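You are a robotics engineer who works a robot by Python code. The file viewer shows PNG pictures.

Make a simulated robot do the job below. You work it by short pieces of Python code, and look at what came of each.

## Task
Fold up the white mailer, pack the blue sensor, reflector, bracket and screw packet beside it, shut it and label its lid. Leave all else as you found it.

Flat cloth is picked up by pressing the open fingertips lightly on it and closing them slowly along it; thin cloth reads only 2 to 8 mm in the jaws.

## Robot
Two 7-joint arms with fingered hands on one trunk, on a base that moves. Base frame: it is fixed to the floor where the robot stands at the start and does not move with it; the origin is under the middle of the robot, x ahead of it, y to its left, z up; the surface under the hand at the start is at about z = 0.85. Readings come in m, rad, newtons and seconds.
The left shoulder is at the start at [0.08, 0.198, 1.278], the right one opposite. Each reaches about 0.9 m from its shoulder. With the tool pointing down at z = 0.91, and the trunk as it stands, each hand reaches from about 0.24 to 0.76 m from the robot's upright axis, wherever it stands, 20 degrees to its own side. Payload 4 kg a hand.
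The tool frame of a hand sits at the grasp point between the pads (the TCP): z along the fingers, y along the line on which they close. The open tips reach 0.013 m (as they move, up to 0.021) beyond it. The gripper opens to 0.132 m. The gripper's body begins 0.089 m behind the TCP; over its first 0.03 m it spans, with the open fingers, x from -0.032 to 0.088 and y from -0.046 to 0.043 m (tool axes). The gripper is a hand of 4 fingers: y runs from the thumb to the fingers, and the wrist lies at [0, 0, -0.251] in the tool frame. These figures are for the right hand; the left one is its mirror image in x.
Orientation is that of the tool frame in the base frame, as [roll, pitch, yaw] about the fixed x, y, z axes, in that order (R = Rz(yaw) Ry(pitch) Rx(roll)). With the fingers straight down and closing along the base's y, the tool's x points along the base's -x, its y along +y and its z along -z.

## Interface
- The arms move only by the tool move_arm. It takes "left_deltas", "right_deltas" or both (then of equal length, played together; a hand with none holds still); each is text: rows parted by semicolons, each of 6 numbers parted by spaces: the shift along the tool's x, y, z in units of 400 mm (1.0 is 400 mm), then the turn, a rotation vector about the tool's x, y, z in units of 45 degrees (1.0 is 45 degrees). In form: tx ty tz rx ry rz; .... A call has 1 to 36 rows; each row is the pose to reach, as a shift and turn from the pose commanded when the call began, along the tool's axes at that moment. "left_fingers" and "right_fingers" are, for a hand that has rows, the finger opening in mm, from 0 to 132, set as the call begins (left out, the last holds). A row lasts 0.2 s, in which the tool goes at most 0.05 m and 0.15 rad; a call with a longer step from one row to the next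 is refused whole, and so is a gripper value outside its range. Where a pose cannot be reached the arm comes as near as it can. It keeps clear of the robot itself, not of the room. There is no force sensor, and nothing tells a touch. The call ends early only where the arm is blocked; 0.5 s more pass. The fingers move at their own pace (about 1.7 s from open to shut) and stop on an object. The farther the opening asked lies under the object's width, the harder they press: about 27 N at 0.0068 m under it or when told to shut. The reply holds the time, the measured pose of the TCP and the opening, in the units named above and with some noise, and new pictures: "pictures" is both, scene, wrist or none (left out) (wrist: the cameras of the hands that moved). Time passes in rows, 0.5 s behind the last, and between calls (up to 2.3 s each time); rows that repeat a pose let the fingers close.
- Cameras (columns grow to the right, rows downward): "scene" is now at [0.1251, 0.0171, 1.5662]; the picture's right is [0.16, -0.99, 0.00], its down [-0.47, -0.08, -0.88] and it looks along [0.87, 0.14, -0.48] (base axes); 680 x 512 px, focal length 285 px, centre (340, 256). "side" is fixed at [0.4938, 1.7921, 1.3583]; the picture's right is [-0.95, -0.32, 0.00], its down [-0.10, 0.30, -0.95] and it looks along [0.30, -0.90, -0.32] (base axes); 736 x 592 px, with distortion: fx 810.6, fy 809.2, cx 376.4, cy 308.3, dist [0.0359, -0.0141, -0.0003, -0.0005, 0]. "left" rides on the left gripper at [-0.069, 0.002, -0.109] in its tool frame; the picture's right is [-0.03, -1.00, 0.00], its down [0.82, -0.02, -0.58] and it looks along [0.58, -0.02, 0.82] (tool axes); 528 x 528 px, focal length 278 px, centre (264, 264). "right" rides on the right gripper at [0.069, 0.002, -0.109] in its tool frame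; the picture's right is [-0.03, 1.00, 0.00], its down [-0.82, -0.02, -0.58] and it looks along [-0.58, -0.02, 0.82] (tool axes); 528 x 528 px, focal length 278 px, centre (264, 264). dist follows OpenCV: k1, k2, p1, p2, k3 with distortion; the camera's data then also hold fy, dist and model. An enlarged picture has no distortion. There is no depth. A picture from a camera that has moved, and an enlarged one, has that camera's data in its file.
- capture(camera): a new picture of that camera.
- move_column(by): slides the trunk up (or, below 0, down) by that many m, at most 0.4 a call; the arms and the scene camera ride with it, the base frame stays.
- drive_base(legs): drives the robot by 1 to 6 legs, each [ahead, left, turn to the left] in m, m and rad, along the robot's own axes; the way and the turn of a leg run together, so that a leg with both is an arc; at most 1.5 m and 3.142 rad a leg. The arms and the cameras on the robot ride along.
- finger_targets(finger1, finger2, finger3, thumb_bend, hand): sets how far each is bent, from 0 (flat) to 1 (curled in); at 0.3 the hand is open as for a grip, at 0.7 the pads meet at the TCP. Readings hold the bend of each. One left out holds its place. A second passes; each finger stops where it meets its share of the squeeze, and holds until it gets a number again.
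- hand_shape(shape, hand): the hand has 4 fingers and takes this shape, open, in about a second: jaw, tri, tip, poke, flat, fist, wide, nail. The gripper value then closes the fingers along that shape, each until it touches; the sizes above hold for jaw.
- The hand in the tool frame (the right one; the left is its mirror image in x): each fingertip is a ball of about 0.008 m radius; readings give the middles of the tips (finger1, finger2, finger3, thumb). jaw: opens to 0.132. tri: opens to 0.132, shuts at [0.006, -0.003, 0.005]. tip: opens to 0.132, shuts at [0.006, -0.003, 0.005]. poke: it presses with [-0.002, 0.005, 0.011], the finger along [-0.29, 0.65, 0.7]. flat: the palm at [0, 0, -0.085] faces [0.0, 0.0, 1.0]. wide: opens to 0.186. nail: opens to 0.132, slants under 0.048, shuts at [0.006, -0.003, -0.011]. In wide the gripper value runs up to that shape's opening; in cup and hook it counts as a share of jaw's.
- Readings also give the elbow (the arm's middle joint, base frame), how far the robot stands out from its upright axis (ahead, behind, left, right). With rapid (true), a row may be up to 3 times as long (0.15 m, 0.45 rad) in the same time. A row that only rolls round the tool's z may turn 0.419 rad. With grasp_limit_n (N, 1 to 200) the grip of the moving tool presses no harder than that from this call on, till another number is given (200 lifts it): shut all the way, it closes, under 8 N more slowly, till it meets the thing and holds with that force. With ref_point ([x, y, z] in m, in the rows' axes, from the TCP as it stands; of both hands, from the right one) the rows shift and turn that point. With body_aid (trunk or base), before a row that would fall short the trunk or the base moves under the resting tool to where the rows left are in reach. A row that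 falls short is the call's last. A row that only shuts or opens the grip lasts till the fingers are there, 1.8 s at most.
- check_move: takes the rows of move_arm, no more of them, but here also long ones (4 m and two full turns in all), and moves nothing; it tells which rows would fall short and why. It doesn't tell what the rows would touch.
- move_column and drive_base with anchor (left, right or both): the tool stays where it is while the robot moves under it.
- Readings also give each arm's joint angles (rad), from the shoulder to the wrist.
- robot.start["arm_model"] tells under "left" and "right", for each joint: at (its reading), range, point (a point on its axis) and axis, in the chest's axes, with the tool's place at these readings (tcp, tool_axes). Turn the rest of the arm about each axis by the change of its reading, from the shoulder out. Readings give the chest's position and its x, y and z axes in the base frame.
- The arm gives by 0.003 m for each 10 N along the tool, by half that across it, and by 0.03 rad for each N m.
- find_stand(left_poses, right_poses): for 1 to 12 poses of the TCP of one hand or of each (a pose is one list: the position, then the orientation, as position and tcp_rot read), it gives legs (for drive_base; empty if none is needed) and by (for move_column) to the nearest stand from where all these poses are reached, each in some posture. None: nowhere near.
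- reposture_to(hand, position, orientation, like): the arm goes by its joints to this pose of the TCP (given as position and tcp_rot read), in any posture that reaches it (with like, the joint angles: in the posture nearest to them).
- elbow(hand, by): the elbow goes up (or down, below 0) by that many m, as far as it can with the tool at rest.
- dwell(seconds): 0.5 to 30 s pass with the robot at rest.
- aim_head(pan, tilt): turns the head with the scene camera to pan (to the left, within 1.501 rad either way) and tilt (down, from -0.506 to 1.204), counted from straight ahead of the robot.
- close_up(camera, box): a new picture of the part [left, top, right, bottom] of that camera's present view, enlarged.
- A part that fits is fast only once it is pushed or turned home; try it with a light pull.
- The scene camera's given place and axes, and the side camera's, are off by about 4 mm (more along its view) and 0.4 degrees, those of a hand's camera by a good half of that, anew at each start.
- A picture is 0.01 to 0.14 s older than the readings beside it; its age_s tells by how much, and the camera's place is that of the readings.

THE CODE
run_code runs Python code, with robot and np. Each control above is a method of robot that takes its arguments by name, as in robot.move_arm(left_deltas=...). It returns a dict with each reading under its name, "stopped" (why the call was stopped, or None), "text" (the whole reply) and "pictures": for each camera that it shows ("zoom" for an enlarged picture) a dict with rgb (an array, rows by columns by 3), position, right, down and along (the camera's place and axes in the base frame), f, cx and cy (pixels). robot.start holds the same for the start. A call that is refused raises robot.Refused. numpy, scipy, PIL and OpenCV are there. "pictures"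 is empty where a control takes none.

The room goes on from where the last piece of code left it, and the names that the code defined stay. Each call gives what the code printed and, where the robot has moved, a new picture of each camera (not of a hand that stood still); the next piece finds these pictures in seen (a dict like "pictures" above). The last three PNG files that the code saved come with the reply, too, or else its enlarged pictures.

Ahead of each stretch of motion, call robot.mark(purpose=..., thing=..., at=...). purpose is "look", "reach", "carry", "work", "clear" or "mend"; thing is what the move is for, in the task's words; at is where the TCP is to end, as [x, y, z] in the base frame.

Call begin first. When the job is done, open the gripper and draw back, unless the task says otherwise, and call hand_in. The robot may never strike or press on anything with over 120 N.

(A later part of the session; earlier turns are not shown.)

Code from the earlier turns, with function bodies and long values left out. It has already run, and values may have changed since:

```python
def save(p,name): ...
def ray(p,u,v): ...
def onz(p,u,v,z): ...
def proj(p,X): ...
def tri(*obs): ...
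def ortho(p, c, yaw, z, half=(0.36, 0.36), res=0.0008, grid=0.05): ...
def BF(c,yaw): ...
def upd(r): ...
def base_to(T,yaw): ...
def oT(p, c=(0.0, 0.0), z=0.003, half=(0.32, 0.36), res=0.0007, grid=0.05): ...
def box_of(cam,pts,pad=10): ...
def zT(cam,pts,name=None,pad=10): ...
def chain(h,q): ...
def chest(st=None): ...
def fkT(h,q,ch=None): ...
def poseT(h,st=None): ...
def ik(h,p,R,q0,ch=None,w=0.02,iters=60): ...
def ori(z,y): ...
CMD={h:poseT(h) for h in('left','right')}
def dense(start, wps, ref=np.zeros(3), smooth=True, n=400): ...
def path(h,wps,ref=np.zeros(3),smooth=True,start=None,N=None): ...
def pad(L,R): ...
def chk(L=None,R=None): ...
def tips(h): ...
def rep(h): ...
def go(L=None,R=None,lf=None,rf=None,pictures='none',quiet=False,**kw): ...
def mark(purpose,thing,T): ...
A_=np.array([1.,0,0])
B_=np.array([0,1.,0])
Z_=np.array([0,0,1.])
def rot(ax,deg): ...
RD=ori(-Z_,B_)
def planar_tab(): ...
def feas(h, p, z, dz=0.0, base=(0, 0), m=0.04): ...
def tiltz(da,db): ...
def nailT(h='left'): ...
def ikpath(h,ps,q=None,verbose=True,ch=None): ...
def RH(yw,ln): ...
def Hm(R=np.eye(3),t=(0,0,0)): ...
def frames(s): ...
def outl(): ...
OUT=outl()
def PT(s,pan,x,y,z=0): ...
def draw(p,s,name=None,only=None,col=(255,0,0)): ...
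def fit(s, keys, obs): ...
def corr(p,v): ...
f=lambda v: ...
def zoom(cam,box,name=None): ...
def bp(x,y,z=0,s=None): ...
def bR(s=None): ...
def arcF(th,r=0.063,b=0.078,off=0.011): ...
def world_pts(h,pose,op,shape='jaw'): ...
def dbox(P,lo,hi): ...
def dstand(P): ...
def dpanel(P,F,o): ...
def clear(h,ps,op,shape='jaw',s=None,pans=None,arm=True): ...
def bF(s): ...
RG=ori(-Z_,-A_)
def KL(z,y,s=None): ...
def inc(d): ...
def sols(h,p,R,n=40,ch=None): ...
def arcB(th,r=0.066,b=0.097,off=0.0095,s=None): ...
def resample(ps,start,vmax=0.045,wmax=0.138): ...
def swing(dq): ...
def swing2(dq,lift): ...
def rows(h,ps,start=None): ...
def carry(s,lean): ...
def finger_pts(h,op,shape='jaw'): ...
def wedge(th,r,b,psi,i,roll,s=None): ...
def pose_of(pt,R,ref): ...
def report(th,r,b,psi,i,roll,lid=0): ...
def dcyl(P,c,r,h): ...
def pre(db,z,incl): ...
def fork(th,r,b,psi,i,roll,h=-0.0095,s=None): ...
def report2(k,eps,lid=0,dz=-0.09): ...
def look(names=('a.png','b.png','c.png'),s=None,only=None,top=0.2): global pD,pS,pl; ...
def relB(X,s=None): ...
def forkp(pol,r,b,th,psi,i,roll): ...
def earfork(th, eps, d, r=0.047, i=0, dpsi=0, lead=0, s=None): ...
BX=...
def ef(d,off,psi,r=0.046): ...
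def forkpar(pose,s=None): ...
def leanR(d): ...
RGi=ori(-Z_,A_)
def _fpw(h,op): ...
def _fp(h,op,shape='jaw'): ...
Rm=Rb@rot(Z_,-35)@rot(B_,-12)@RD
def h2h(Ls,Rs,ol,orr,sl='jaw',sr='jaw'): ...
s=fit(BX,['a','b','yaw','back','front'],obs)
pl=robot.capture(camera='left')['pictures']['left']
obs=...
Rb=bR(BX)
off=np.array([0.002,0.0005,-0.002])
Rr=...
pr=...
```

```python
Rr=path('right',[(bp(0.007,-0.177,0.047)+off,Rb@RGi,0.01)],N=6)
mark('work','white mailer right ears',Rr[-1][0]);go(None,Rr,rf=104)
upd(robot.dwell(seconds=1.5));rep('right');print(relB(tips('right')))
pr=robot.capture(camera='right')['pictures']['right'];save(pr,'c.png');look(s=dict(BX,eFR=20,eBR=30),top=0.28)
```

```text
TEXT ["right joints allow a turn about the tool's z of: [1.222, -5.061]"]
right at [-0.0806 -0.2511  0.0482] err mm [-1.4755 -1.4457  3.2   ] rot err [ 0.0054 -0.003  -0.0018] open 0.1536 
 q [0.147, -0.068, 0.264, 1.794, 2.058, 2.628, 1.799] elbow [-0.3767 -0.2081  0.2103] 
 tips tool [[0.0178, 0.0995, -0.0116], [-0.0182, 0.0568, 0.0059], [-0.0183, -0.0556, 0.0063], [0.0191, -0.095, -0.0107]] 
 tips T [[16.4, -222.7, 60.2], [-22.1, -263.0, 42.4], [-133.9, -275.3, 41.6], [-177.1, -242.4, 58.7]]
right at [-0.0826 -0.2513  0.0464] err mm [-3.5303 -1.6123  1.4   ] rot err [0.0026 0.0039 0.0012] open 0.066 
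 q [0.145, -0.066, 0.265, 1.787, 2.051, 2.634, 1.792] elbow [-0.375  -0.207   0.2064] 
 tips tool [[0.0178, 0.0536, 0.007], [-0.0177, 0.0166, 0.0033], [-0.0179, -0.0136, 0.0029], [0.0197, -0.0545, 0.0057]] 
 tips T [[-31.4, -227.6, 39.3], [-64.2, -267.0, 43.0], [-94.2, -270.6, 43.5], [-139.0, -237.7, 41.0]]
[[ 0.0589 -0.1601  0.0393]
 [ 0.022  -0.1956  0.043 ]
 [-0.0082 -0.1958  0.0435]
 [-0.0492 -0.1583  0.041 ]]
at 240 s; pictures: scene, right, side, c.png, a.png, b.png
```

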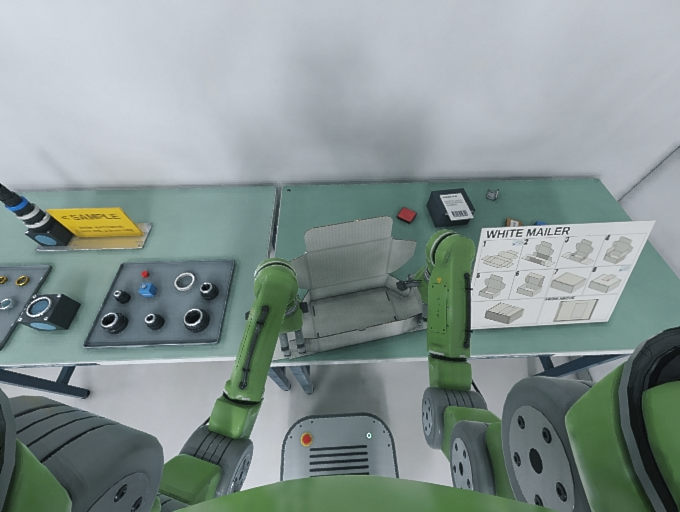

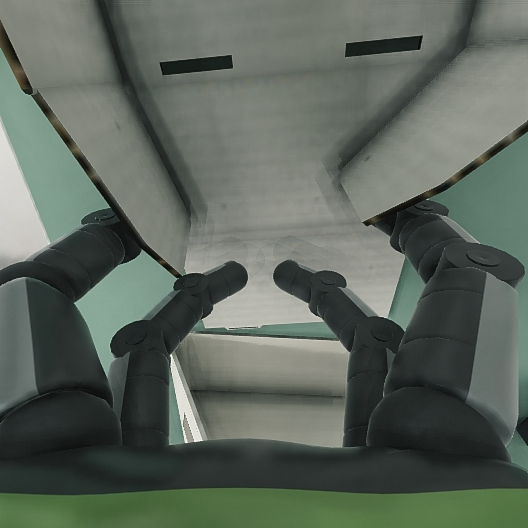

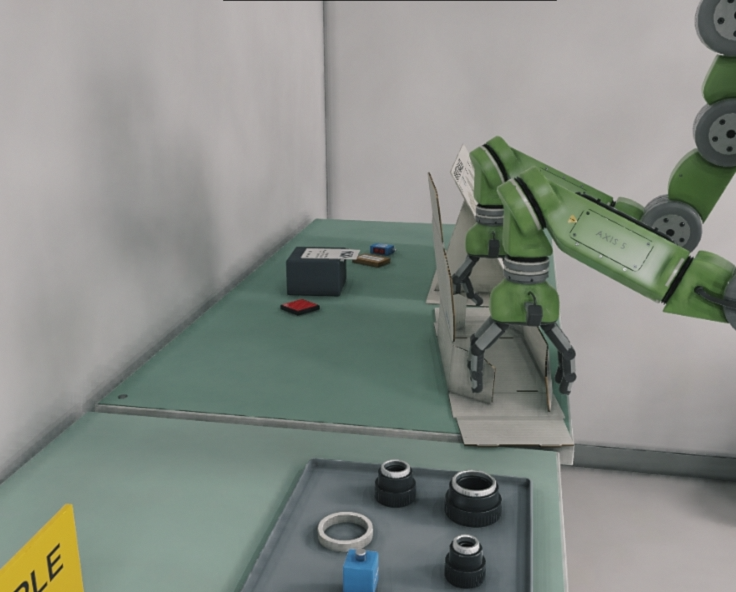

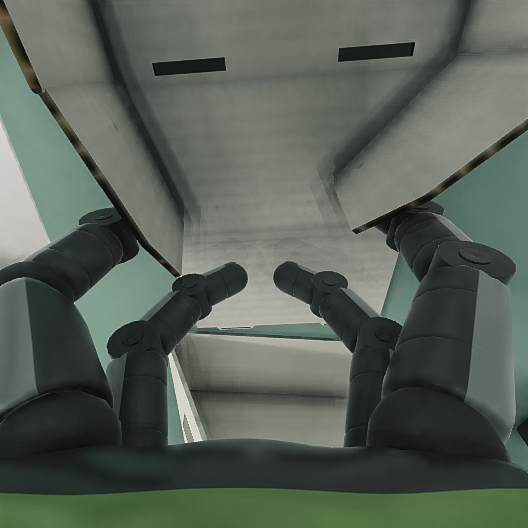

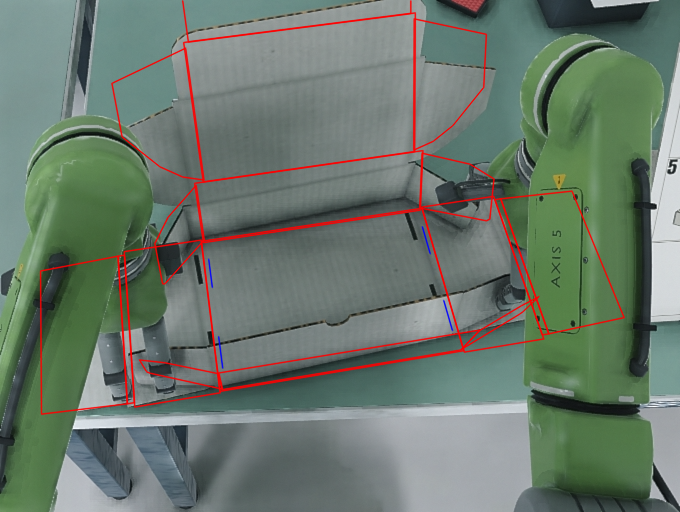

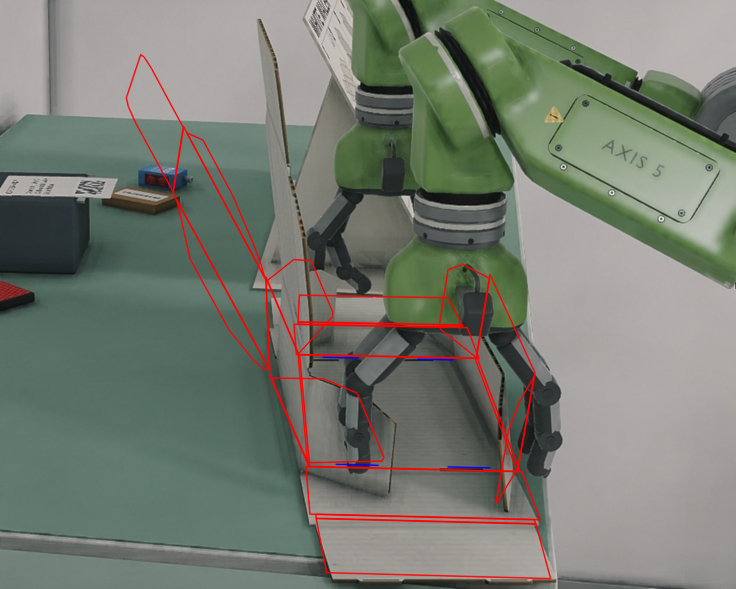

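```python
pr=robot.capture(camera='right')['pictures']['right'];save(pr,'a.png')
pl=robot.capture(camera='left')['pictures']['left'];save(pl,'b.png')
pS=zT('scene',[bp(x,y,z) for x in(-0.12,0.15) for y in(-0.25,0.25) for z in(0,0.12)],'c.png')
```

```text
at 240 s; pictures: a.png, b.png, c.png
```

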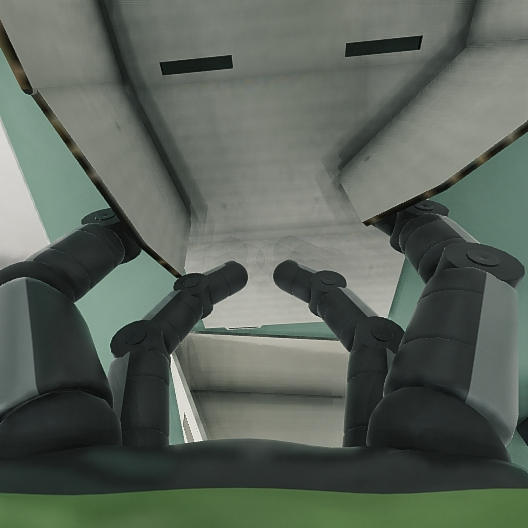

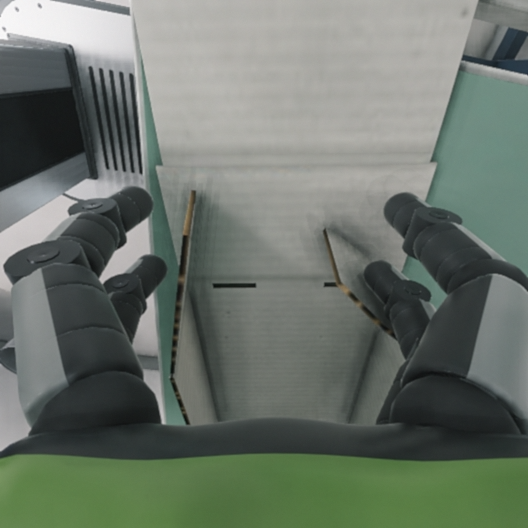

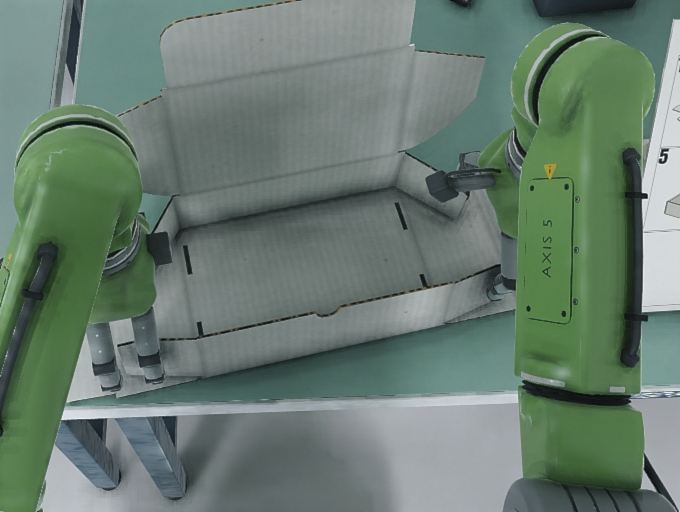

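```python
obs=[(pr,161,69,'base',-0.056,-0.1118),(pr,232,62,'base',-0.025,-0.1118),(pr,346,50,'base',0.025,-0.1118),(pr,422,43,'base',0.056,-0.1118),
(pl,213,285,'base',-0.056,0.1118),(pl,256,285,'base',-0.025,0.1118),(pl,324,285,'base',0.025,0.1118),(pl,156,165,'oL',0.079,0.078),(pl,437,162,'oL',0.079,-0.078),
(pS,186,246,'base',0.056,0.1118),(pS,191,274,'base',0.025,0.1118),(pS,397,203,'base',0.056,-0.1118),(pS,405,229,'base',0.025,-0.1118),
(pr,33,93,'eFR',0,-0.0745,0),(pr,180,275,'eFR',0.0723,-0.058,0),(pr,365,224,'eBR',0.0723,0.058,0),(pr,340,181,'eBR',0.0723,0.005,0),(pr,447,185,'eBR',0.048,0.071,0),
(pl,173,377,'eFL',0,0.0745,0),(pl,193,191,'eFL',0.0723,0.006,0),(pl,187,233,'eFL',0.0723,0.058,0),(pl,325,230,'eBL',0.0723,-0.006,0),(pl,340,285,'eBL',0.0723,-0.058,0),
(pS,485,58,'fR',0.07,0.118),(pS,403,151,'back',0.0777,-0.1065),(pS,174,195,'back',0.0777,0.1065),(pS,200,338,'front',0.0777,-0.115,0),(pS,428,286,'front',0.0777,0.115,0)]
s=fit(dict(BX,front=105,back=92,eBR=45),['a','b','yaw','back','front','lid','eFL','eFR','eBL','eBR'],obs)
print(relB(tips('right'),s),relB(tips('left'),s),relB(CMD['right'][0],s),relB(CMD['left'][0],s))
draw(pr,s,'a.png');draw(pl,s,'b.png');draw(pS,s,'c.png');
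```

```text
{'a': -0.0945, 'b': -0.0658, 'yaw': 8.9933, 'back': 91.4177, 'front': 98.8983, 'lid': -7.8743, 'eFL': 15.826, 'eFR': 11.6925, 'eBL': 53.0083, 'eBR': 43.0195} res mm [ 2.7  2.5  1.5  2.2  2.2  2.2  1.5  2.8  0.9  4.1  3.8  2.4  2.3  4.2  2.3  1.5  1.7  1.3  4.5  3.   1.6  2.4  2.2  1.4  5.3  9.2  4.1 23.4]
[[ 0.0371 -0.1697  0.0393]
 [-0.0015 -0.2035  0.043 ]
 [-0.0317 -0.2023  0.0435]
 [-0.0708 -0.1629  0.041 ]] [[-0.0758  0.1909  0.0446]
 [-0.0776  0.1552  0.0442]
 [ 0.0442  0.1515  0.0443]
 [ 0.0445  0.187   0.0443]] [-0.0135 -0.184   0.045 ] [-0.0175  0.1718  0.048 ]
at 240 s; pictures: a.png, b.png, c.png
```

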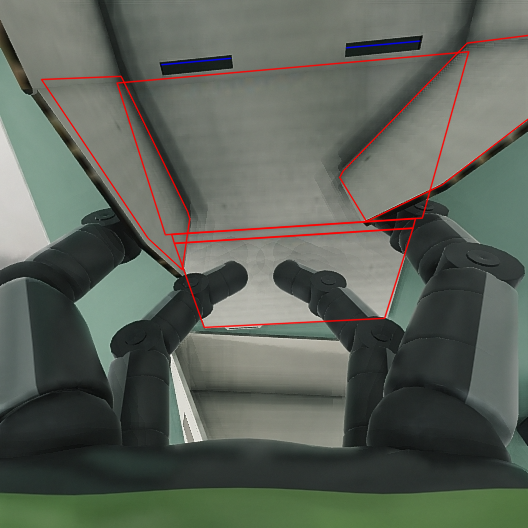

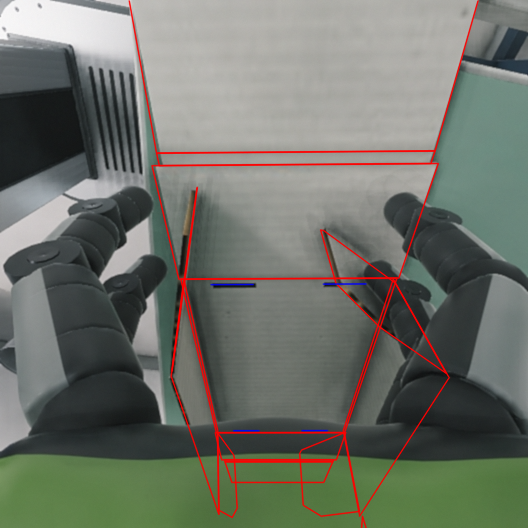

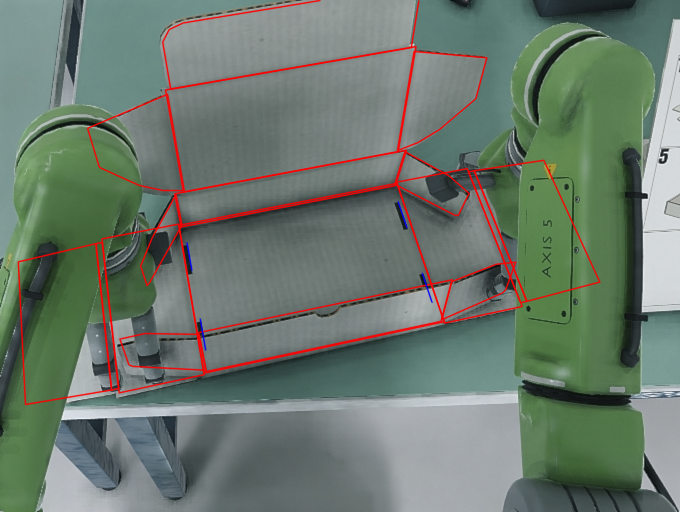

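```python
BX.update(s);Rb=bR(BX)
pL,RL=CMD['left'];pR,RR=CMD['right']
L=path('left',[(np.r_[pL[:2],0.0195],RL,0.008)]);Rr=path('right',[(np.r_[pR[:2],0.020],RR,0.008)])
if 'every row' in chk(L,Rr):
    mark('work','white mailer ears',Rr[-1][0]);go(L,Rr)
    pr=robot.capture(camera='right')['pictures']['right'];save(pr,'a.png')
    pl=robot.capture(camera='left')['pictures']['left'];save(pl,'b.png')
    pS=zT('scene',[bp(x,y,z) for x in(-0.12,0.15) for y in(-0.25,0.25) for z in(0,0.12)],'c.png')
```

```text
4 rows: every row is in reach
left fingertips at the last pose, as now bent (base frame): [[0.573, 0.733, 0.866], [0.584, 0.699, 0.866], [0.698, 0.732, 0.866], [0.689, 0.767, 0.866]]
right fingertips at the last pose, as now bent (base frame): [[0.797, 0.428, 0.866], [0.77, 0.383, 0.867], [0.743, 0.375, 0.867], [0.697, 0.4, 0.866]]
TEXT ["left joints allow a turn about the tool's z of: [1.222, -5.061]", "right joints allow a turn about the tool's z of: [1.047, -5.061]"]
left at [-0.138   0.1007  0.0217] err mm [ 0.6885 -0.4702  2.2   ] rot err [-0.0002  0.0016  0.0045] open 0.1034 
 q [-0.309, -0.318, 0.44, 1.772, 0.932, -2.428, -1.775] elbow [-0.423   0.1934  0.2124] 
 tips tool [[-0.018, 0.0597, 0.0048], [0.0177, 0.0604, 0.0052], [0.0169, -0.0604, 0.0046], [-0.0178, -0.0606, 0.0049]] 
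 tips T [[-199.5, 111.1, 17.0], [-195.7, 75.6, 16.6], [-76.0, 91.5, 17.0], [-80.1, 126.0, 16.7]]
right at [-0.0814 -0.2513  0.0229] err mm [-2.3137 -1.611   2.9   ] rot err [ 0.0029  0.0009 -0.0008] open 0.0603 
 q [0.145, -0.038, 0.176, 1.778, 2.176, 2.477, 1.918] elbow [-0.3767 -0.2093  0.2062] 
 tips tool [[0.0187, 0.053, 0.005], [-0.0183, 0.016, 0.0061], [-0.0172, -0.0126, 0.0043], [0.018, -0.0514, 0.0052]] 
 tips T [[-30.8, -226.9, 17.9], [-63.5, -267.7, 16.7], [-92.1, -269.7, 18.6], [-134.5, -239.0, 17.8]]
at 242 s; pictures: scene, right, left, side, a.png, b.png, c.png
```

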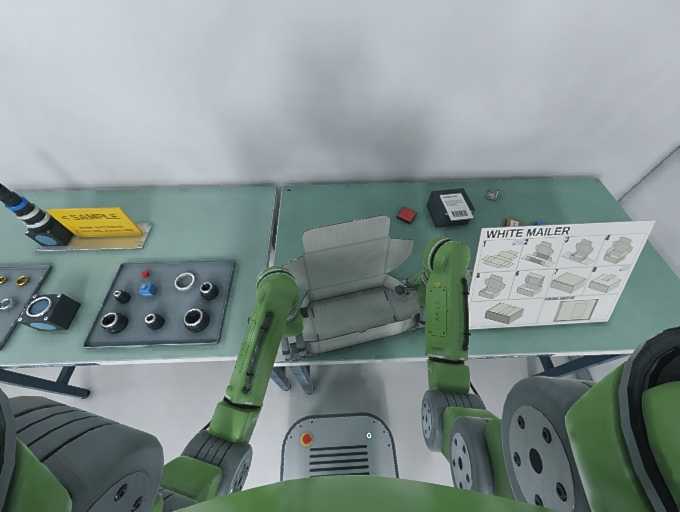

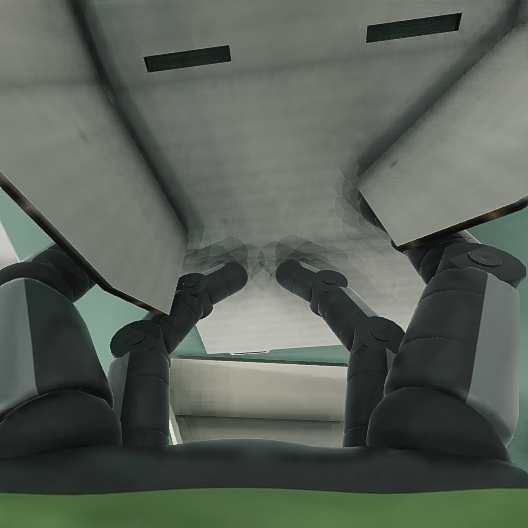

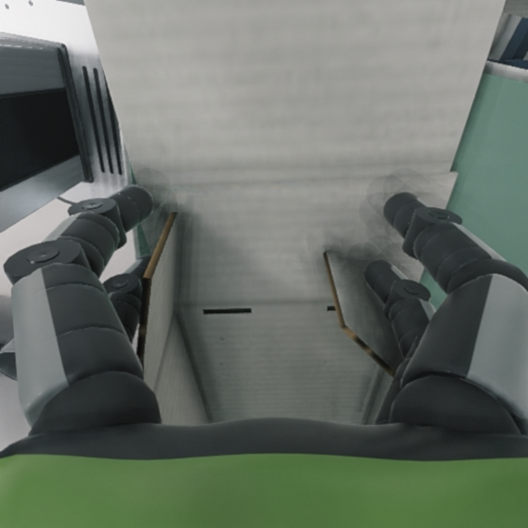

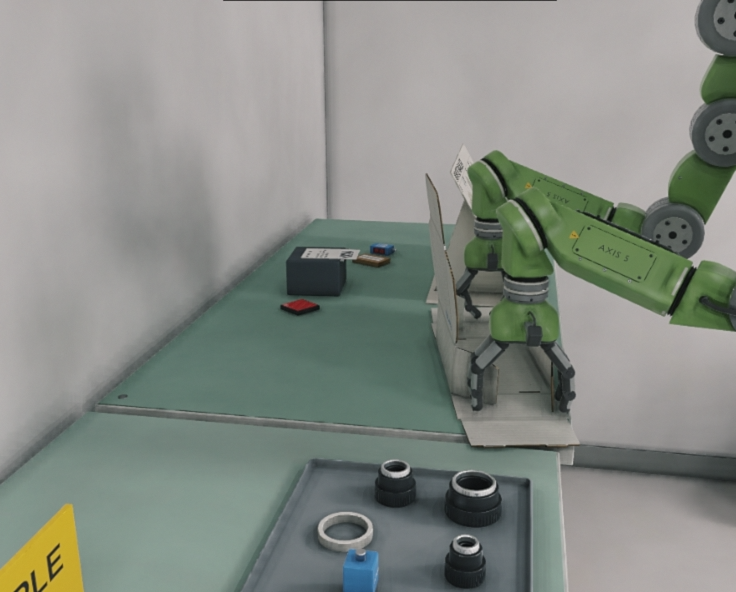

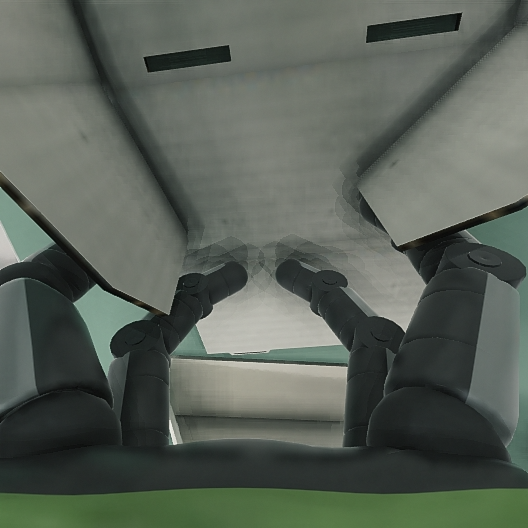

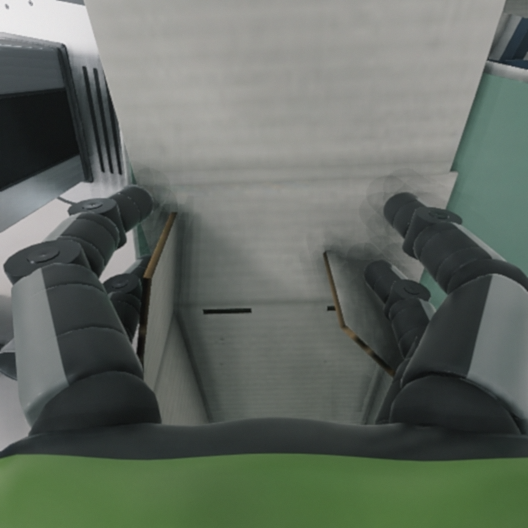

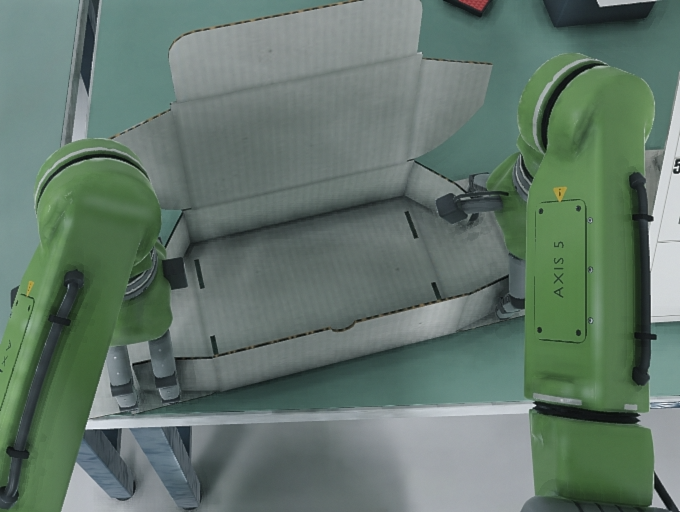

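```python
obs=[(pr,145,65,'base',-0.056,-0.1118),(pr,230,53,'base',-0.025,-0.1118),(pr,366,35,'base',0.025,-0.1118),(pr,461,21,'base',0.056,-0.1118),
(pl,203,311,'base',-0.056,0.1118),(pl,251,311,'base',-0.025,0.1118),(pl,327,308,'base',0.025,0.1118),(pl,457,172,'oL',0.079,-0.078),
(pS,198,260,'base',0.056,0.1118),(pS,202,288,'base',0.025,0.1118),(pS,407,211,'base',0.056,-0.1118),(pS,415,237,'base',0.025,-0.1118),(pS,212,335,'base',-0.025,0.1118),(pS,433,282,'base',-0.025,-0.1118),
(pr,108,290,'eFR',0.048,-0.071,0),(pr,167,316,'eFR',0.0723,-0.058,0),(pr,395,249,'eBR',0.0723,0.058,0),(pr,357,184,'eBR',0.0723,0.005,0),
(pl,175,213,'eFL',0.0723,0.006,0),(pl,147,278,'eFL',0.0723,0.058,0),(pl,325,252,'eBL',0.0723,-0.006,0),(pl,342,328,'eBL',0.0723,-0.058,0),
(pS,492,65,'fR',0.07,0.118),(pS,412,159,'back',0.0777,-0.1065),(pS,186,208,'back',0.0777,0.1065),(pS,212,356,'front',0.0777,-0.115,0)]
s=fit(BX,['a','b','yaw','back','front','lid','eFL','eFR','eBL','eBR'],obs);BX.update(s);Rb=bR(BX)
print(relB(tips('right'),s),relB(tips('left'),s))
def earpose(h,a,b,z,tilt,s=None):
    # point: middle between the inner-row tips
    s=s or BX;g=1 if h=='left' else -1;R0=RG if h=='left' else RGi
    return bp(a,g*b,z,s),bR(s)@rot(A_,-g*tilt)@R0
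EI=np.array([0.018,0,0.005])
print(earpose('left',0,0.15,0.02,20)[1],earpose('right',0,0.15,0.02,20)[1])
for h in CMD:print(relB(CMD[h][0]+CMD[h][1]@EI))
```

```text
{'a': -0.0962, 'b': -0.0632, 'yaw': 10.8405, 'back': 91.3065, 'front': 94.4917, 'lid': -7.8073, 'eFL': 17.8871, 'eFR': 12.8869, 'eBL': 53.134, 'eBR': 45.2649} res mm [1.5 1.  1.2 1.5 3.1 2.8 1.5 1.1 2.8 2.8 1.2 2.3 1.8 1.3 2.2 2.8 2.3 0.3 1.3 0.8 1.8 1.3 1.  5.7 6.8 2. ]
[[ 0.0334 -0.1731  0.0179]
 [-0.0064 -0.207   0.0167]
 [-0.0348 -0.2036  0.0186]
 [-0.0707 -0.1654  0.0178]] [[-0.0687  0.1906  0.017 ]
 [-0.0717  0.155   0.0166]
 [ 0.049   0.1482  0.017 ]
 [ 0.0514  0.1828  0.0167]]
[[ 0.1767 -0.9822  0.0643]
 [-0.9229 -0.1881 -0.3359]
 [ 0.342   0.     -0.9397]] [[-0.1767  0.9822 -0.0643]
 [ 0.9229  0.1881  0.3359]
 [ 0.342   0.     -0.9397]]
[-0.0121  0.1515  0.0145]
[-0.0169 -0.1684  0.015 ]
at 242 s; pictures: none, as the robot has not moved
```

```python
pR,RR=CMD['right']
Rr=path('right',[(np.r_[pR[:2],0.006],RR,0.007)])
mark('work','white mailer right wing',Rr[-1][0]);go(None,Rr)
L=path('left',[(*earpose('left',-0.001,0.147,0.015,0),0.004)],ref=EI,N=8)
mark('work','white mailer left ears',L[-1][0]);go(L,lf=56);upd(robot.dwell(seconds=1));rep('left');rep('right');print(relB(tips('left')))
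pl=robot.capture(camera='left')['pictures']['left'];save(pl,'b.png')
pS=zT('scene',[bp(x,y,z) for x in(-0.12,0.15) for y in(-0.25,0.25) for z in(0,0.12)]);draw(pS,dict(BX,eFL=62,eBL=62),'c.png');
```

```text
TEXT ["right joints allow a turn about the tool's z of: [1.047, -5.061]"]
right at [-0.0791 -0.2506  0.0158] err mm [ 0.0201 -0.9837  9.8   ] rot err [-0.0029 -0.01    0.0002] open 0.0602 
 q [0.145, -0.026, 0.152, 1.77, 2.222, 2.414, 1.965] elbow [-0.3767 -0.2093  0.2062] 
 tips tool [[0.017, 0.052, 0.0045], [-0.0188, 0.0148, 0.0044], [-0.0183, -0.014, 0.0042], [0.0173, -0.052, 0.0046]] 
 tips T [[-29.2, -228.0, 11.7], [-62.3, -267.7, 11.6], [-91.0, -270.4, 11.5], [-132.6, -239.2, 10.6]]
TEXT ["left joints allow a turn about the tool's z of: [1.222, -4.887]"]
left at [-0.1294  0.0965  0.0219] err mm [-1.1703 -2.1221  1.9   ] rot err [ 0.0007 -0.0035 -0.0025] open 0.0576 
 q [-0.319, -0.283, 0.443, 1.728, 0.918, -2.414, -1.714] elbow [-0.4139  0.1895  0.2148] 
 tips tool [[-0.0183, 0.0353, 0.0051], [0.0177, 0.0396, 0.0061], [0.0176, -0.0396, 0.0062], [-0.0185, -0.0361, 0.0064]] 
 tips T [[-167.4, 108.0, 16.7], [-165.0, 71.8, 15.7], [-87.2, 86.6, 15.8], [-97.3, 121.4, 15.6]]
left at [-0.1296  0.0967  0.0219] err mm [-1.3513 -1.9908  1.9   ] rot err [ 0.0007 -0.0035 -0.0025] open 0.0547 
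 q [-0.319, -0.283, 0.443, 1.728, 0.918, -2.416, -1.714] elbow [-0.4148  0.1915  0.2152] 
 tips tool [[-0.0183, 0.0353, 0.0051], [0.0184, 0.0355, 0.0053], [0.0189, -0.0352, 0.0038], [-0.0185, -0.0361, 0.0064]] 
 tips T [[-167.6, 108.1, 16.7], [-161.0, 72.0, 16.5], [-91.4, 84.6, 18.2], [-97.5, 121.5, 15.6]]
right at [-0.079  -0.2506  0.0158] err mm [ 0.135  -0.9014  9.8   ] rot err [-0.0027 -0.012  -0.0008] open 0.0602 
 q [0.145, -0.028, 0.152, 1.772, 2.22, 2.416, 1.965] elbow [-0.3767 -0.2093  0.2062] 
 tips tool [[0.017, 0.052, 0.0045], [-0.0188, 0.0148, 0.0044], [-0.0183, -0.014, 0.0042], [0.0173, -0.052, 0.0046]] 
 tips T [[-29.1, -228.0, 11.8], [-62.2, -267.7, 11.6], [-90.9, -270.3, 11.5], [-132.5, -239.0, 10.5]]
[[-0.0379  0.1817  0.0167]
 [-0.0382  0.145   0.0165]
 [ 0.0325  0.1443  0.0182]
 [ 0.0335  0.1817  0.0156]]
at 247 s; pictures: scene, right, left, side, b.png, c.png
```

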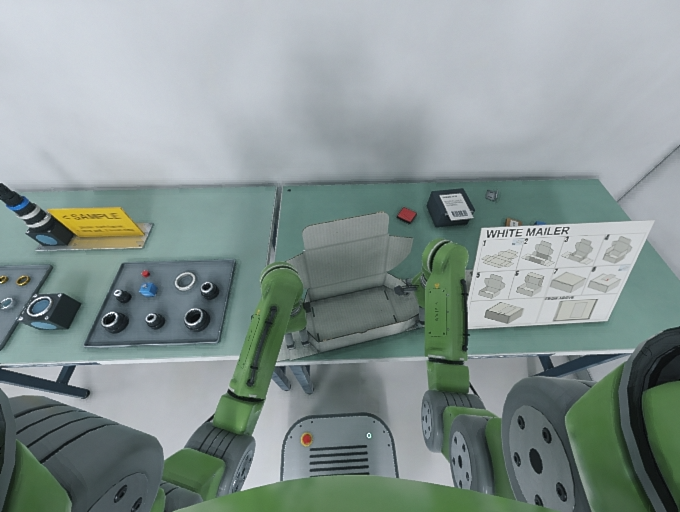

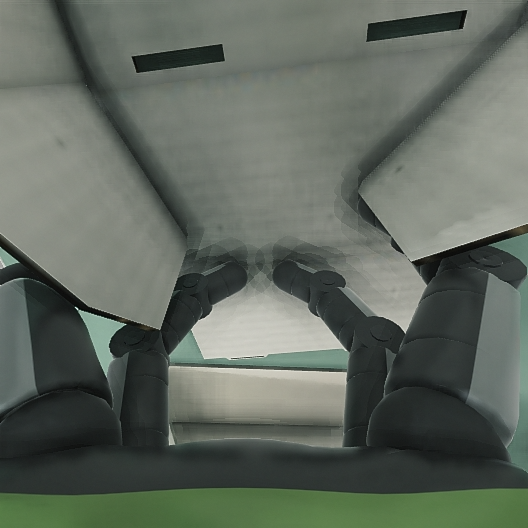

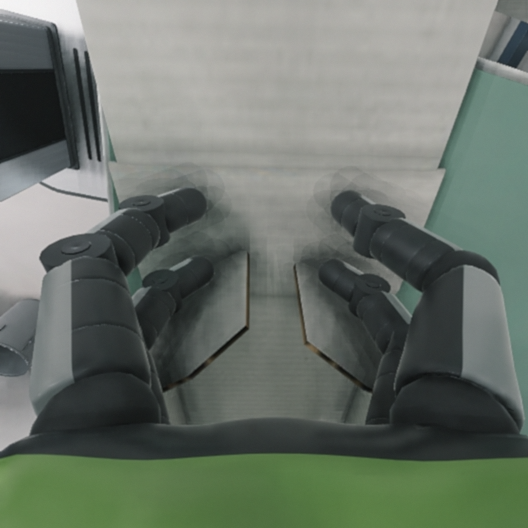

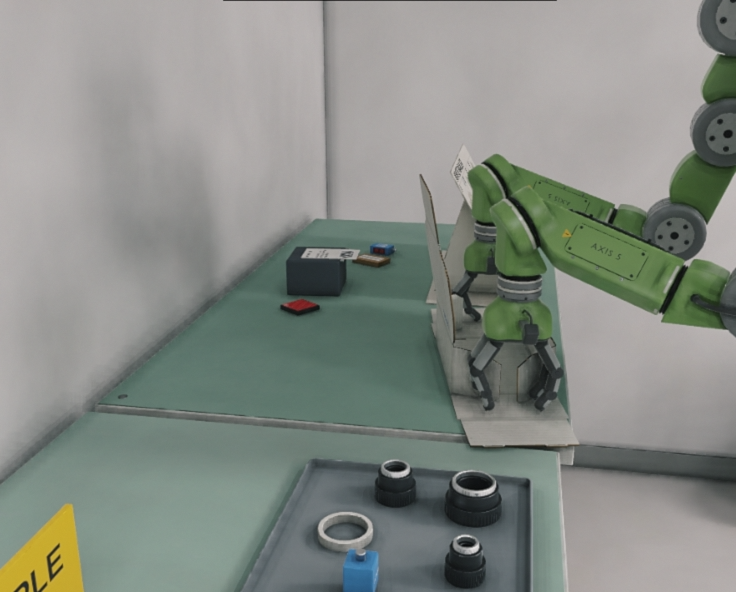

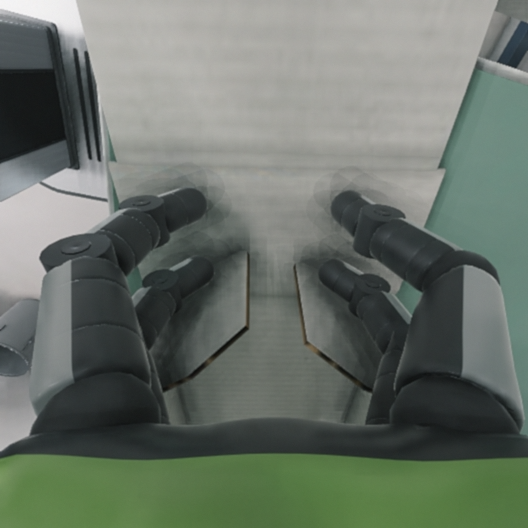

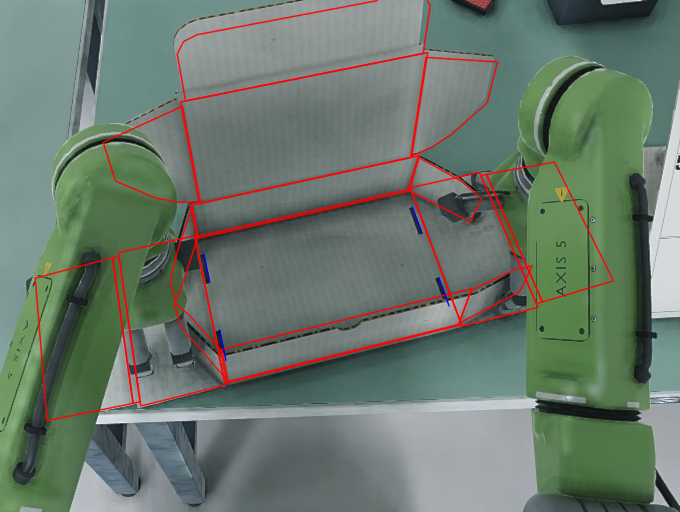

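```python
def earang(h,pose,op,n,s=None):
    s=s or BX;P,rr=world_pts(h,pose,op)
    for e in range(179,0,-2):
        F=frames(dict(s,**{n:e}));d=dpanel(P,F[n],OUT[n])-rr
        if d.min()>0:last=e;break
    else:return None
    for e in range(last,0,-2):
        F=frames(dict(s,**{n:e}));d=dpanel(P,F[n],OUT[n])-rr
        if d.min()<0:
            i=d.argmin();q=F[n][:3,:3].T@(P[i]-F[n][:3,3]);return e,'d %.3f h %.3f sph %d'%(q[0],abs(q[1]),i//4)
s9=dict(BX,front=88,back=86)
for op in(0.056,0.04):
  for b,z,t in((0.145,0.016,0),(0.115,0.022,10),(0.095,0.03,20),(0.082,0.036,25),(0.082,0.038,35),(0.075,0.04,42)):
    ps=pose_of(*earpose('left',0,b,z,t),EI);P,rr=world_pts('left',ps,op)
    print(op,b,z,t,earang('left',ps,op,'eFL',s9),earang('left',ps,op,'eBL',s9),'floor',round((P[:,2]-rr).min()-0.003,3),[round((dpanel(P,frames(s9)[k],OUT[k])-rr).min(),3) for k in('front','back','lid','fL')])
```

```text
0.056 0.145 0.016 0 (63, 'd 0.050 h 0.013 sph 11') (63, 'd 0.051 h 0.012 sph 11') floor 0.005 [np.float64(0.024), np.float64(0.026), np.float64(0.034), np.float64(0.025)]
0.056 0.115 0.022 10 (103, 'd 0.028 h 0.040 sph 8') (103, 'd 0.030 h 0.039 sph 8') floor 0.005 [np.float64(0.01), np.float64(0.012), np.float64(0.017), np.float64(0.015)]
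0.056 0.095 0.03 20 (131, 'd 0.031 h 0.047 sph 8') (129, 'd 0.033 h 0.046 sph 8') floor 0.007 [np.float64(0.008), np.float64(0.011), np.float64(0.012), np.float64(0.012)]
0.056 0.082 0.036 25 (147, 'd 0.024 h 0.074 sph 5') (143, 'd 0.027 h 0.074 sph 5') floor 0.01 [np.float64(0.008), np.float64(0.011), np.float64(0.011), np.float64(0.011)]
0.056 0.082 0.038 35 (141, 'd 0.036 h 0.053 sph 8') (139, 'd 0.037 h 0.051 sph 8') floor 0.006 [np.float64(0.008), np.float64(0.011), np.float64(0.011), np.float64(0.011)]
0.056 0.075 0.04 42 (145, 'd 0.039 h 0.053 sph 8') (143, 'd 0.040 h 0.052 sph 8') floor 0.005 [np.float64(0.008), np.float64(0.011), np.float64(0.011), np.float64(0.011)]
0.04 0.145 0.016 0 (67, 'd 0.057 h 0.013 sph 11') (67, 'd 0.057 h 0.011 sph 11') floor 0.005 [np.float64(0.026), np.float64(0.027), np.float64(0.036), np.float64(0.028)]
0.04 0.115 0.022 10 (101, 'd 0.036 h 0.039 sph 8') (101, 'd 0.037 h 0.038 sph 8') floor 0.005 [np.float64(0.012), np.float64(0.015), np.float64(0.02), np.float64(0.019)]
0.04 0.095 0.03 20 (127, 'd 0.020 h 0.075 sph 4') (123, 'd 0.040 h 0.045 sph 8') floor 0.007 [np.float64(0.011), np.float64(0.014), np.float64(0.014), np.float64(0.015)]
0.04 0.082 0.036 25 (141, 'd 0.029 h 0.073 sph 5') (137, 'd 0.031 h 0.072 sph 5') floor 0.01 [np.float64(0.011), np.float64(0.014), np.float64(0.014), np.float64(0.014)]
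0.04 0.082 0.038 35 (133, 'd 0.042 h 0.052 sph 8') (131, 'd 0.044 h 0.051 sph 8') floor 0.006 [np.float64(0.011), np.float64(0.014), np.float64(0.014), np.float64(0.015)]
0.04 0.075 0.04 42 (137, 'd 0.045 h 0.052 sph 8') (137, 'd 0.046 h 0.051 sph 8') floor 0.005 [np.float64(0.011), np.float64(0.014), np.float64(0.014), np.float64(0.015)]
at 247 s; pictures: none, as the robot has not moved
```

```python
L=path('left',[(*earpose('left',0.001,0.116,0.020,12),0.01),(*earpose('left',0.001,0.080,0.036,33),0.01)],ref=EI)
print(len(L));clear('left',L,0.056,s=BX,pans=['front','back','lid','fL','base','oL'])
if 'every row' in chk(L):
    mark('work','white mailer left ears',L[-1][0]);go(L);rep('right');print(relB(tips('left')))
    pl=robot.capture(camera='left')['pictures']['left'];save(pl,'b.png')
    pS=zT('scene',[bp(x,y,z) for x in(-0.12,0.15) for y in(-0.25,0.25) for z in(0,0.12)]);draw(pS,dict(BX,eFL=140,eBL=140),'c.png');
```

```text
8
left ik err 0.0 {'table': '4@4', 'front': '0@7', 'back': '2@6', 'lid': '3@7', 'fL': '3@7', 'base': '4@6', 'oL': '1@4'}
8 rows: every row is in reach
left fingertips at the last pose, as now bent (base frame): [[0.635, 0.669, 0.868], [0.645, 0.641, 0.887], [0.711, 0.665, 0.887], [0.702, 0.693, 0.867]]
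TEXT ["left joints allow a turn about the tool's z of: [0.873, -5.411]"]
left at [-0.1147  0.0307  0.0314] err mm [-1.1323 -2.3916  1.0101] rot err [0.0035 0.0029 0.0001] open 0.0553 
 q [-0.105, -0.312, 0.332, 1.787, 1.192, -1.974, -2.119] elbow [-0.441   0.1958  0.2077] 
 tips tool [[-0.0179, 0.036, 0.0044], [0.0179, 0.0361, 0.0055], [0.0177, -0.0365, 0.0047], [-0.0185, -0.0361, 0.0064]] 
 tips T [[-152.5, 36.3, 18.1], [-146.8, 6.2, 36.5], [-75.6, 20.4, 36.9], [-81.6, 49.3, 15.9]]
right at [-0.079  -0.2507  0.0158] err mm [ 0.1187 -1.0001  9.8   ] rot err [-0.0027 -0.012  -0.0018] open 0.0602 
 q [0.145, -0.028, 0.152, 1.772, 2.222, 2.416, 1.965] elbow [-0.3767 -0.2093  0.2062] 
 tips tool [[0.017, 0.052, 0.0045], [-0.0188, 0.0148, 0.0044], [-0.0183, -0.014, 0.0042], [0.0179, -0.0511, 0.0048]] 
 tips T [[-29.1, -228.2, 11.8], [-62.2, -267.8, 11.6], [-90.9, -270.4, 11.5], [-131.7, -238.4, 10.3]]
[[-0.0366  0.1083  0.0181]
 [-0.0366  0.0777  0.0365]
 [ 0.036   0.0783  0.0369]
 [ 0.0355  0.1078  0.0159]]
at 249 s; pictures: scene, left, side, b.png, c.png
```

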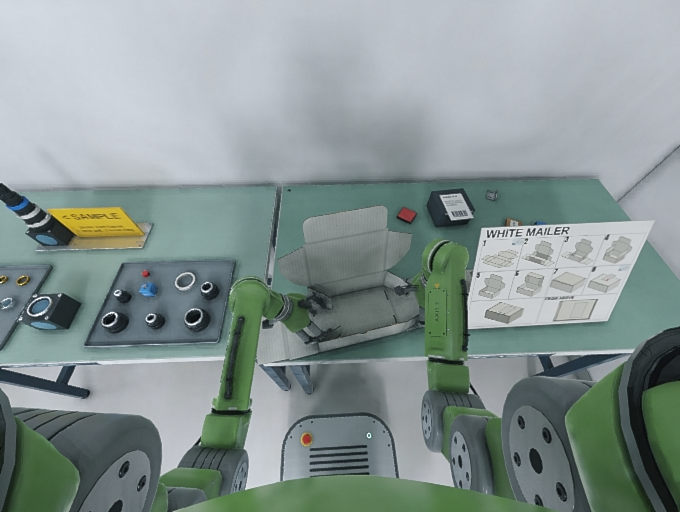

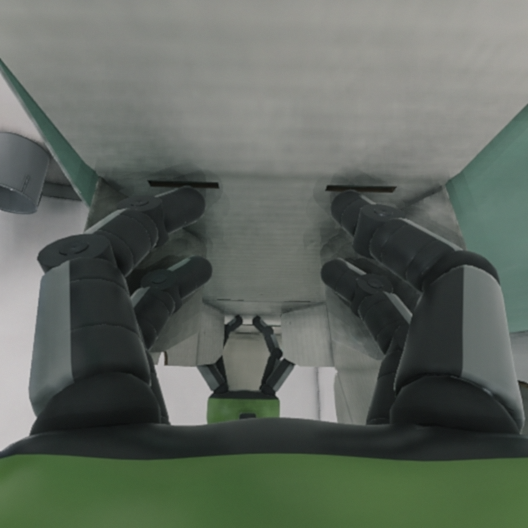

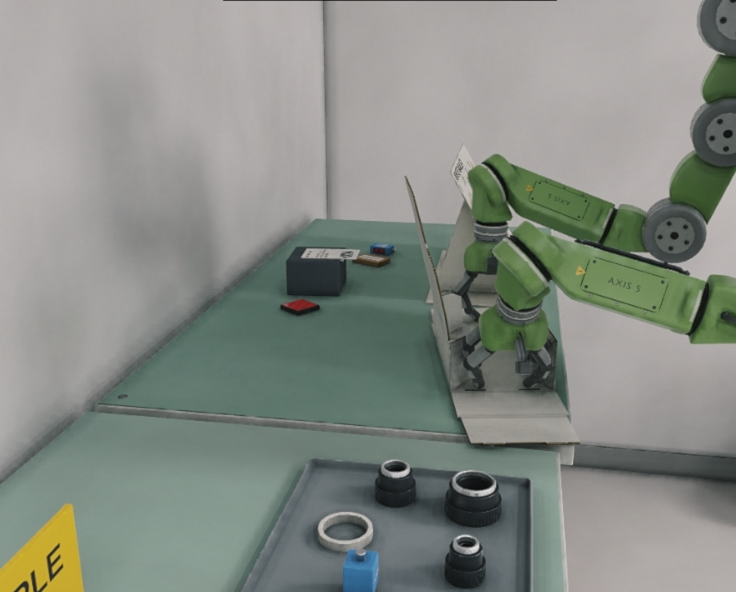

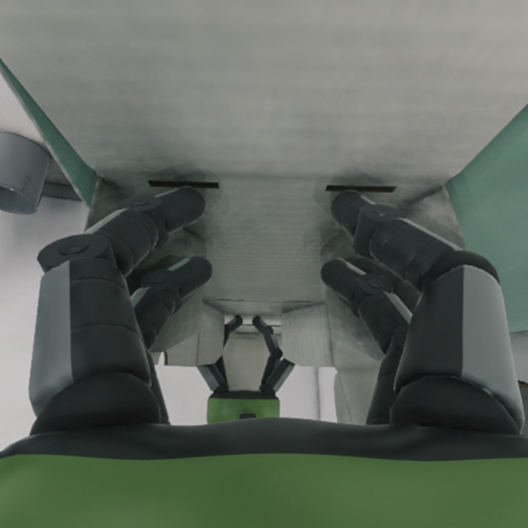

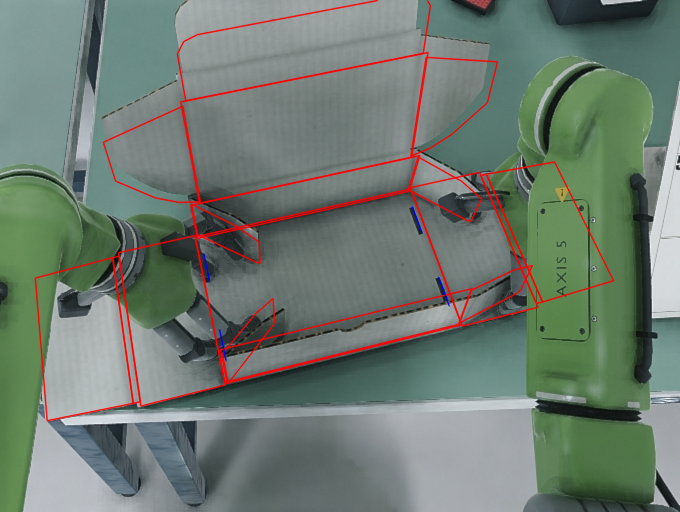

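```python
pL,RL=CMD['left']
L=path('left',[(pL-[0,0,0.012],RL,0.007)])
mark('work','white mailer base',L[-1][0]);go(L)
p1=CMD['right'][0]+CMD['right'][1]@EI
Rr=path('right',[(p1+[0.001,0,0.013],CMD['right'][1],0.01),(*earpose('right',0.002,0.147,0.0145,0),0.004)],ref=EI)
print(len(Rr))
mark('work','white mailer right ears',Rr[-1][0]);go(None,Rr,rf=56);upd(robot.dwell(seconds=1));rep('right');print(relB(tips('right')))
pr=robot.capture(camera='right')['pictures']['right'];save(pr,'b.png')
pS=zT('scene',[bp(x,y,z) for x in(-0.12,0.15) for y in(-0.25,0.25) for z in(0,0.12)]);draw(pS,dict(BX,eFL=145,eBL=145,eFR=62,eBR=62),'c.png');
```

```text
TEXT ["left joints allow a turn about the tool's z of: [0.873, -5.411]"]
left at [-0.114   0.032   0.0266] err mm [-0.4103 -1.0921  8.2101] rot err [ 0.0026 -0.0034  0.    ] open 0.0563 
 q [-0.103, -0.305, 0.319, 1.775, 1.18, -1.95, -2.143] elbow [-0.4393  0.1954  0.2091] 
 tips tool [[-0.019, 0.0367, 0.0038], [0.0179, 0.0361, 0.0055], [0.0181, -0.0359, 0.0059], [-0.0171, -0.035, 0.0047]] 
 tips T [[-152.6, 38.7, 13.0], [-146.1, 7.5, 31.6], [-75.3, 20.6, 31.6], [-81.8, 50.1, 13.5]]
9
TEXT ["right joints allow a turn about the tool's z of: [1.047, -5.061]"]
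right at [-0.0664 -0.2266  0.022 ] err mm [-3.2105 -1.699   2.5   ] rot err [-0.0001  0.0006  0.0029] open 0.0424 
 q [0.072, 0.005, 0.168, 1.733, 2.192, 2.456, 1.927] elbow [-0.3671 -0.2061  0.2077] 
 tips tool [[0.0178, 0.0387, 0.0052], [-0.0177, 0.0149, 0.0057], [-0.0185, -0.0119, 0.0058], [0.0177, -0.037, 0.0051]] 
 tips T [[-31.8, -201.7, 16.8], [-48.4, -241.1, 16.3], [-74.6, -247.0, 16.2], [-106.1, -216.3, 16.9]]
right at [-0.0667 -0.2262  0.0215] err mm [-3.5561 -1.3377  2.    ] rot err [-0.0021  0.0002  0.0009] open 0.0487 
 q [0.07, 0.005, 0.166, 1.733, 2.194, 2.452, 1.93] elbow [-0.3647 -0.2031  0.2056] 
 tips tool [[0.0179, 0.0322, 0.0042], [-0.018, 0.0281, 0.004], [-0.0171, -0.0287, 0.0043], [0.0176, -0.0332, 0.0037]] 
 tips T [[-38.5, -202.6, 17.2], [-35.8, -238.6, 17.5], [-91.7, -248.5, 17.3], [-102.7, -215.2, 17.8]]
[[ 0.0304 -0.1477  0.0172]
 [ 0.0264 -0.1836  0.0175]
 [-0.0304 -0.1828  0.0173]
 [-0.035  -0.1481  0.0178]]
at 253 s; pictures: scene, right, left, side, b.png, c.png
```

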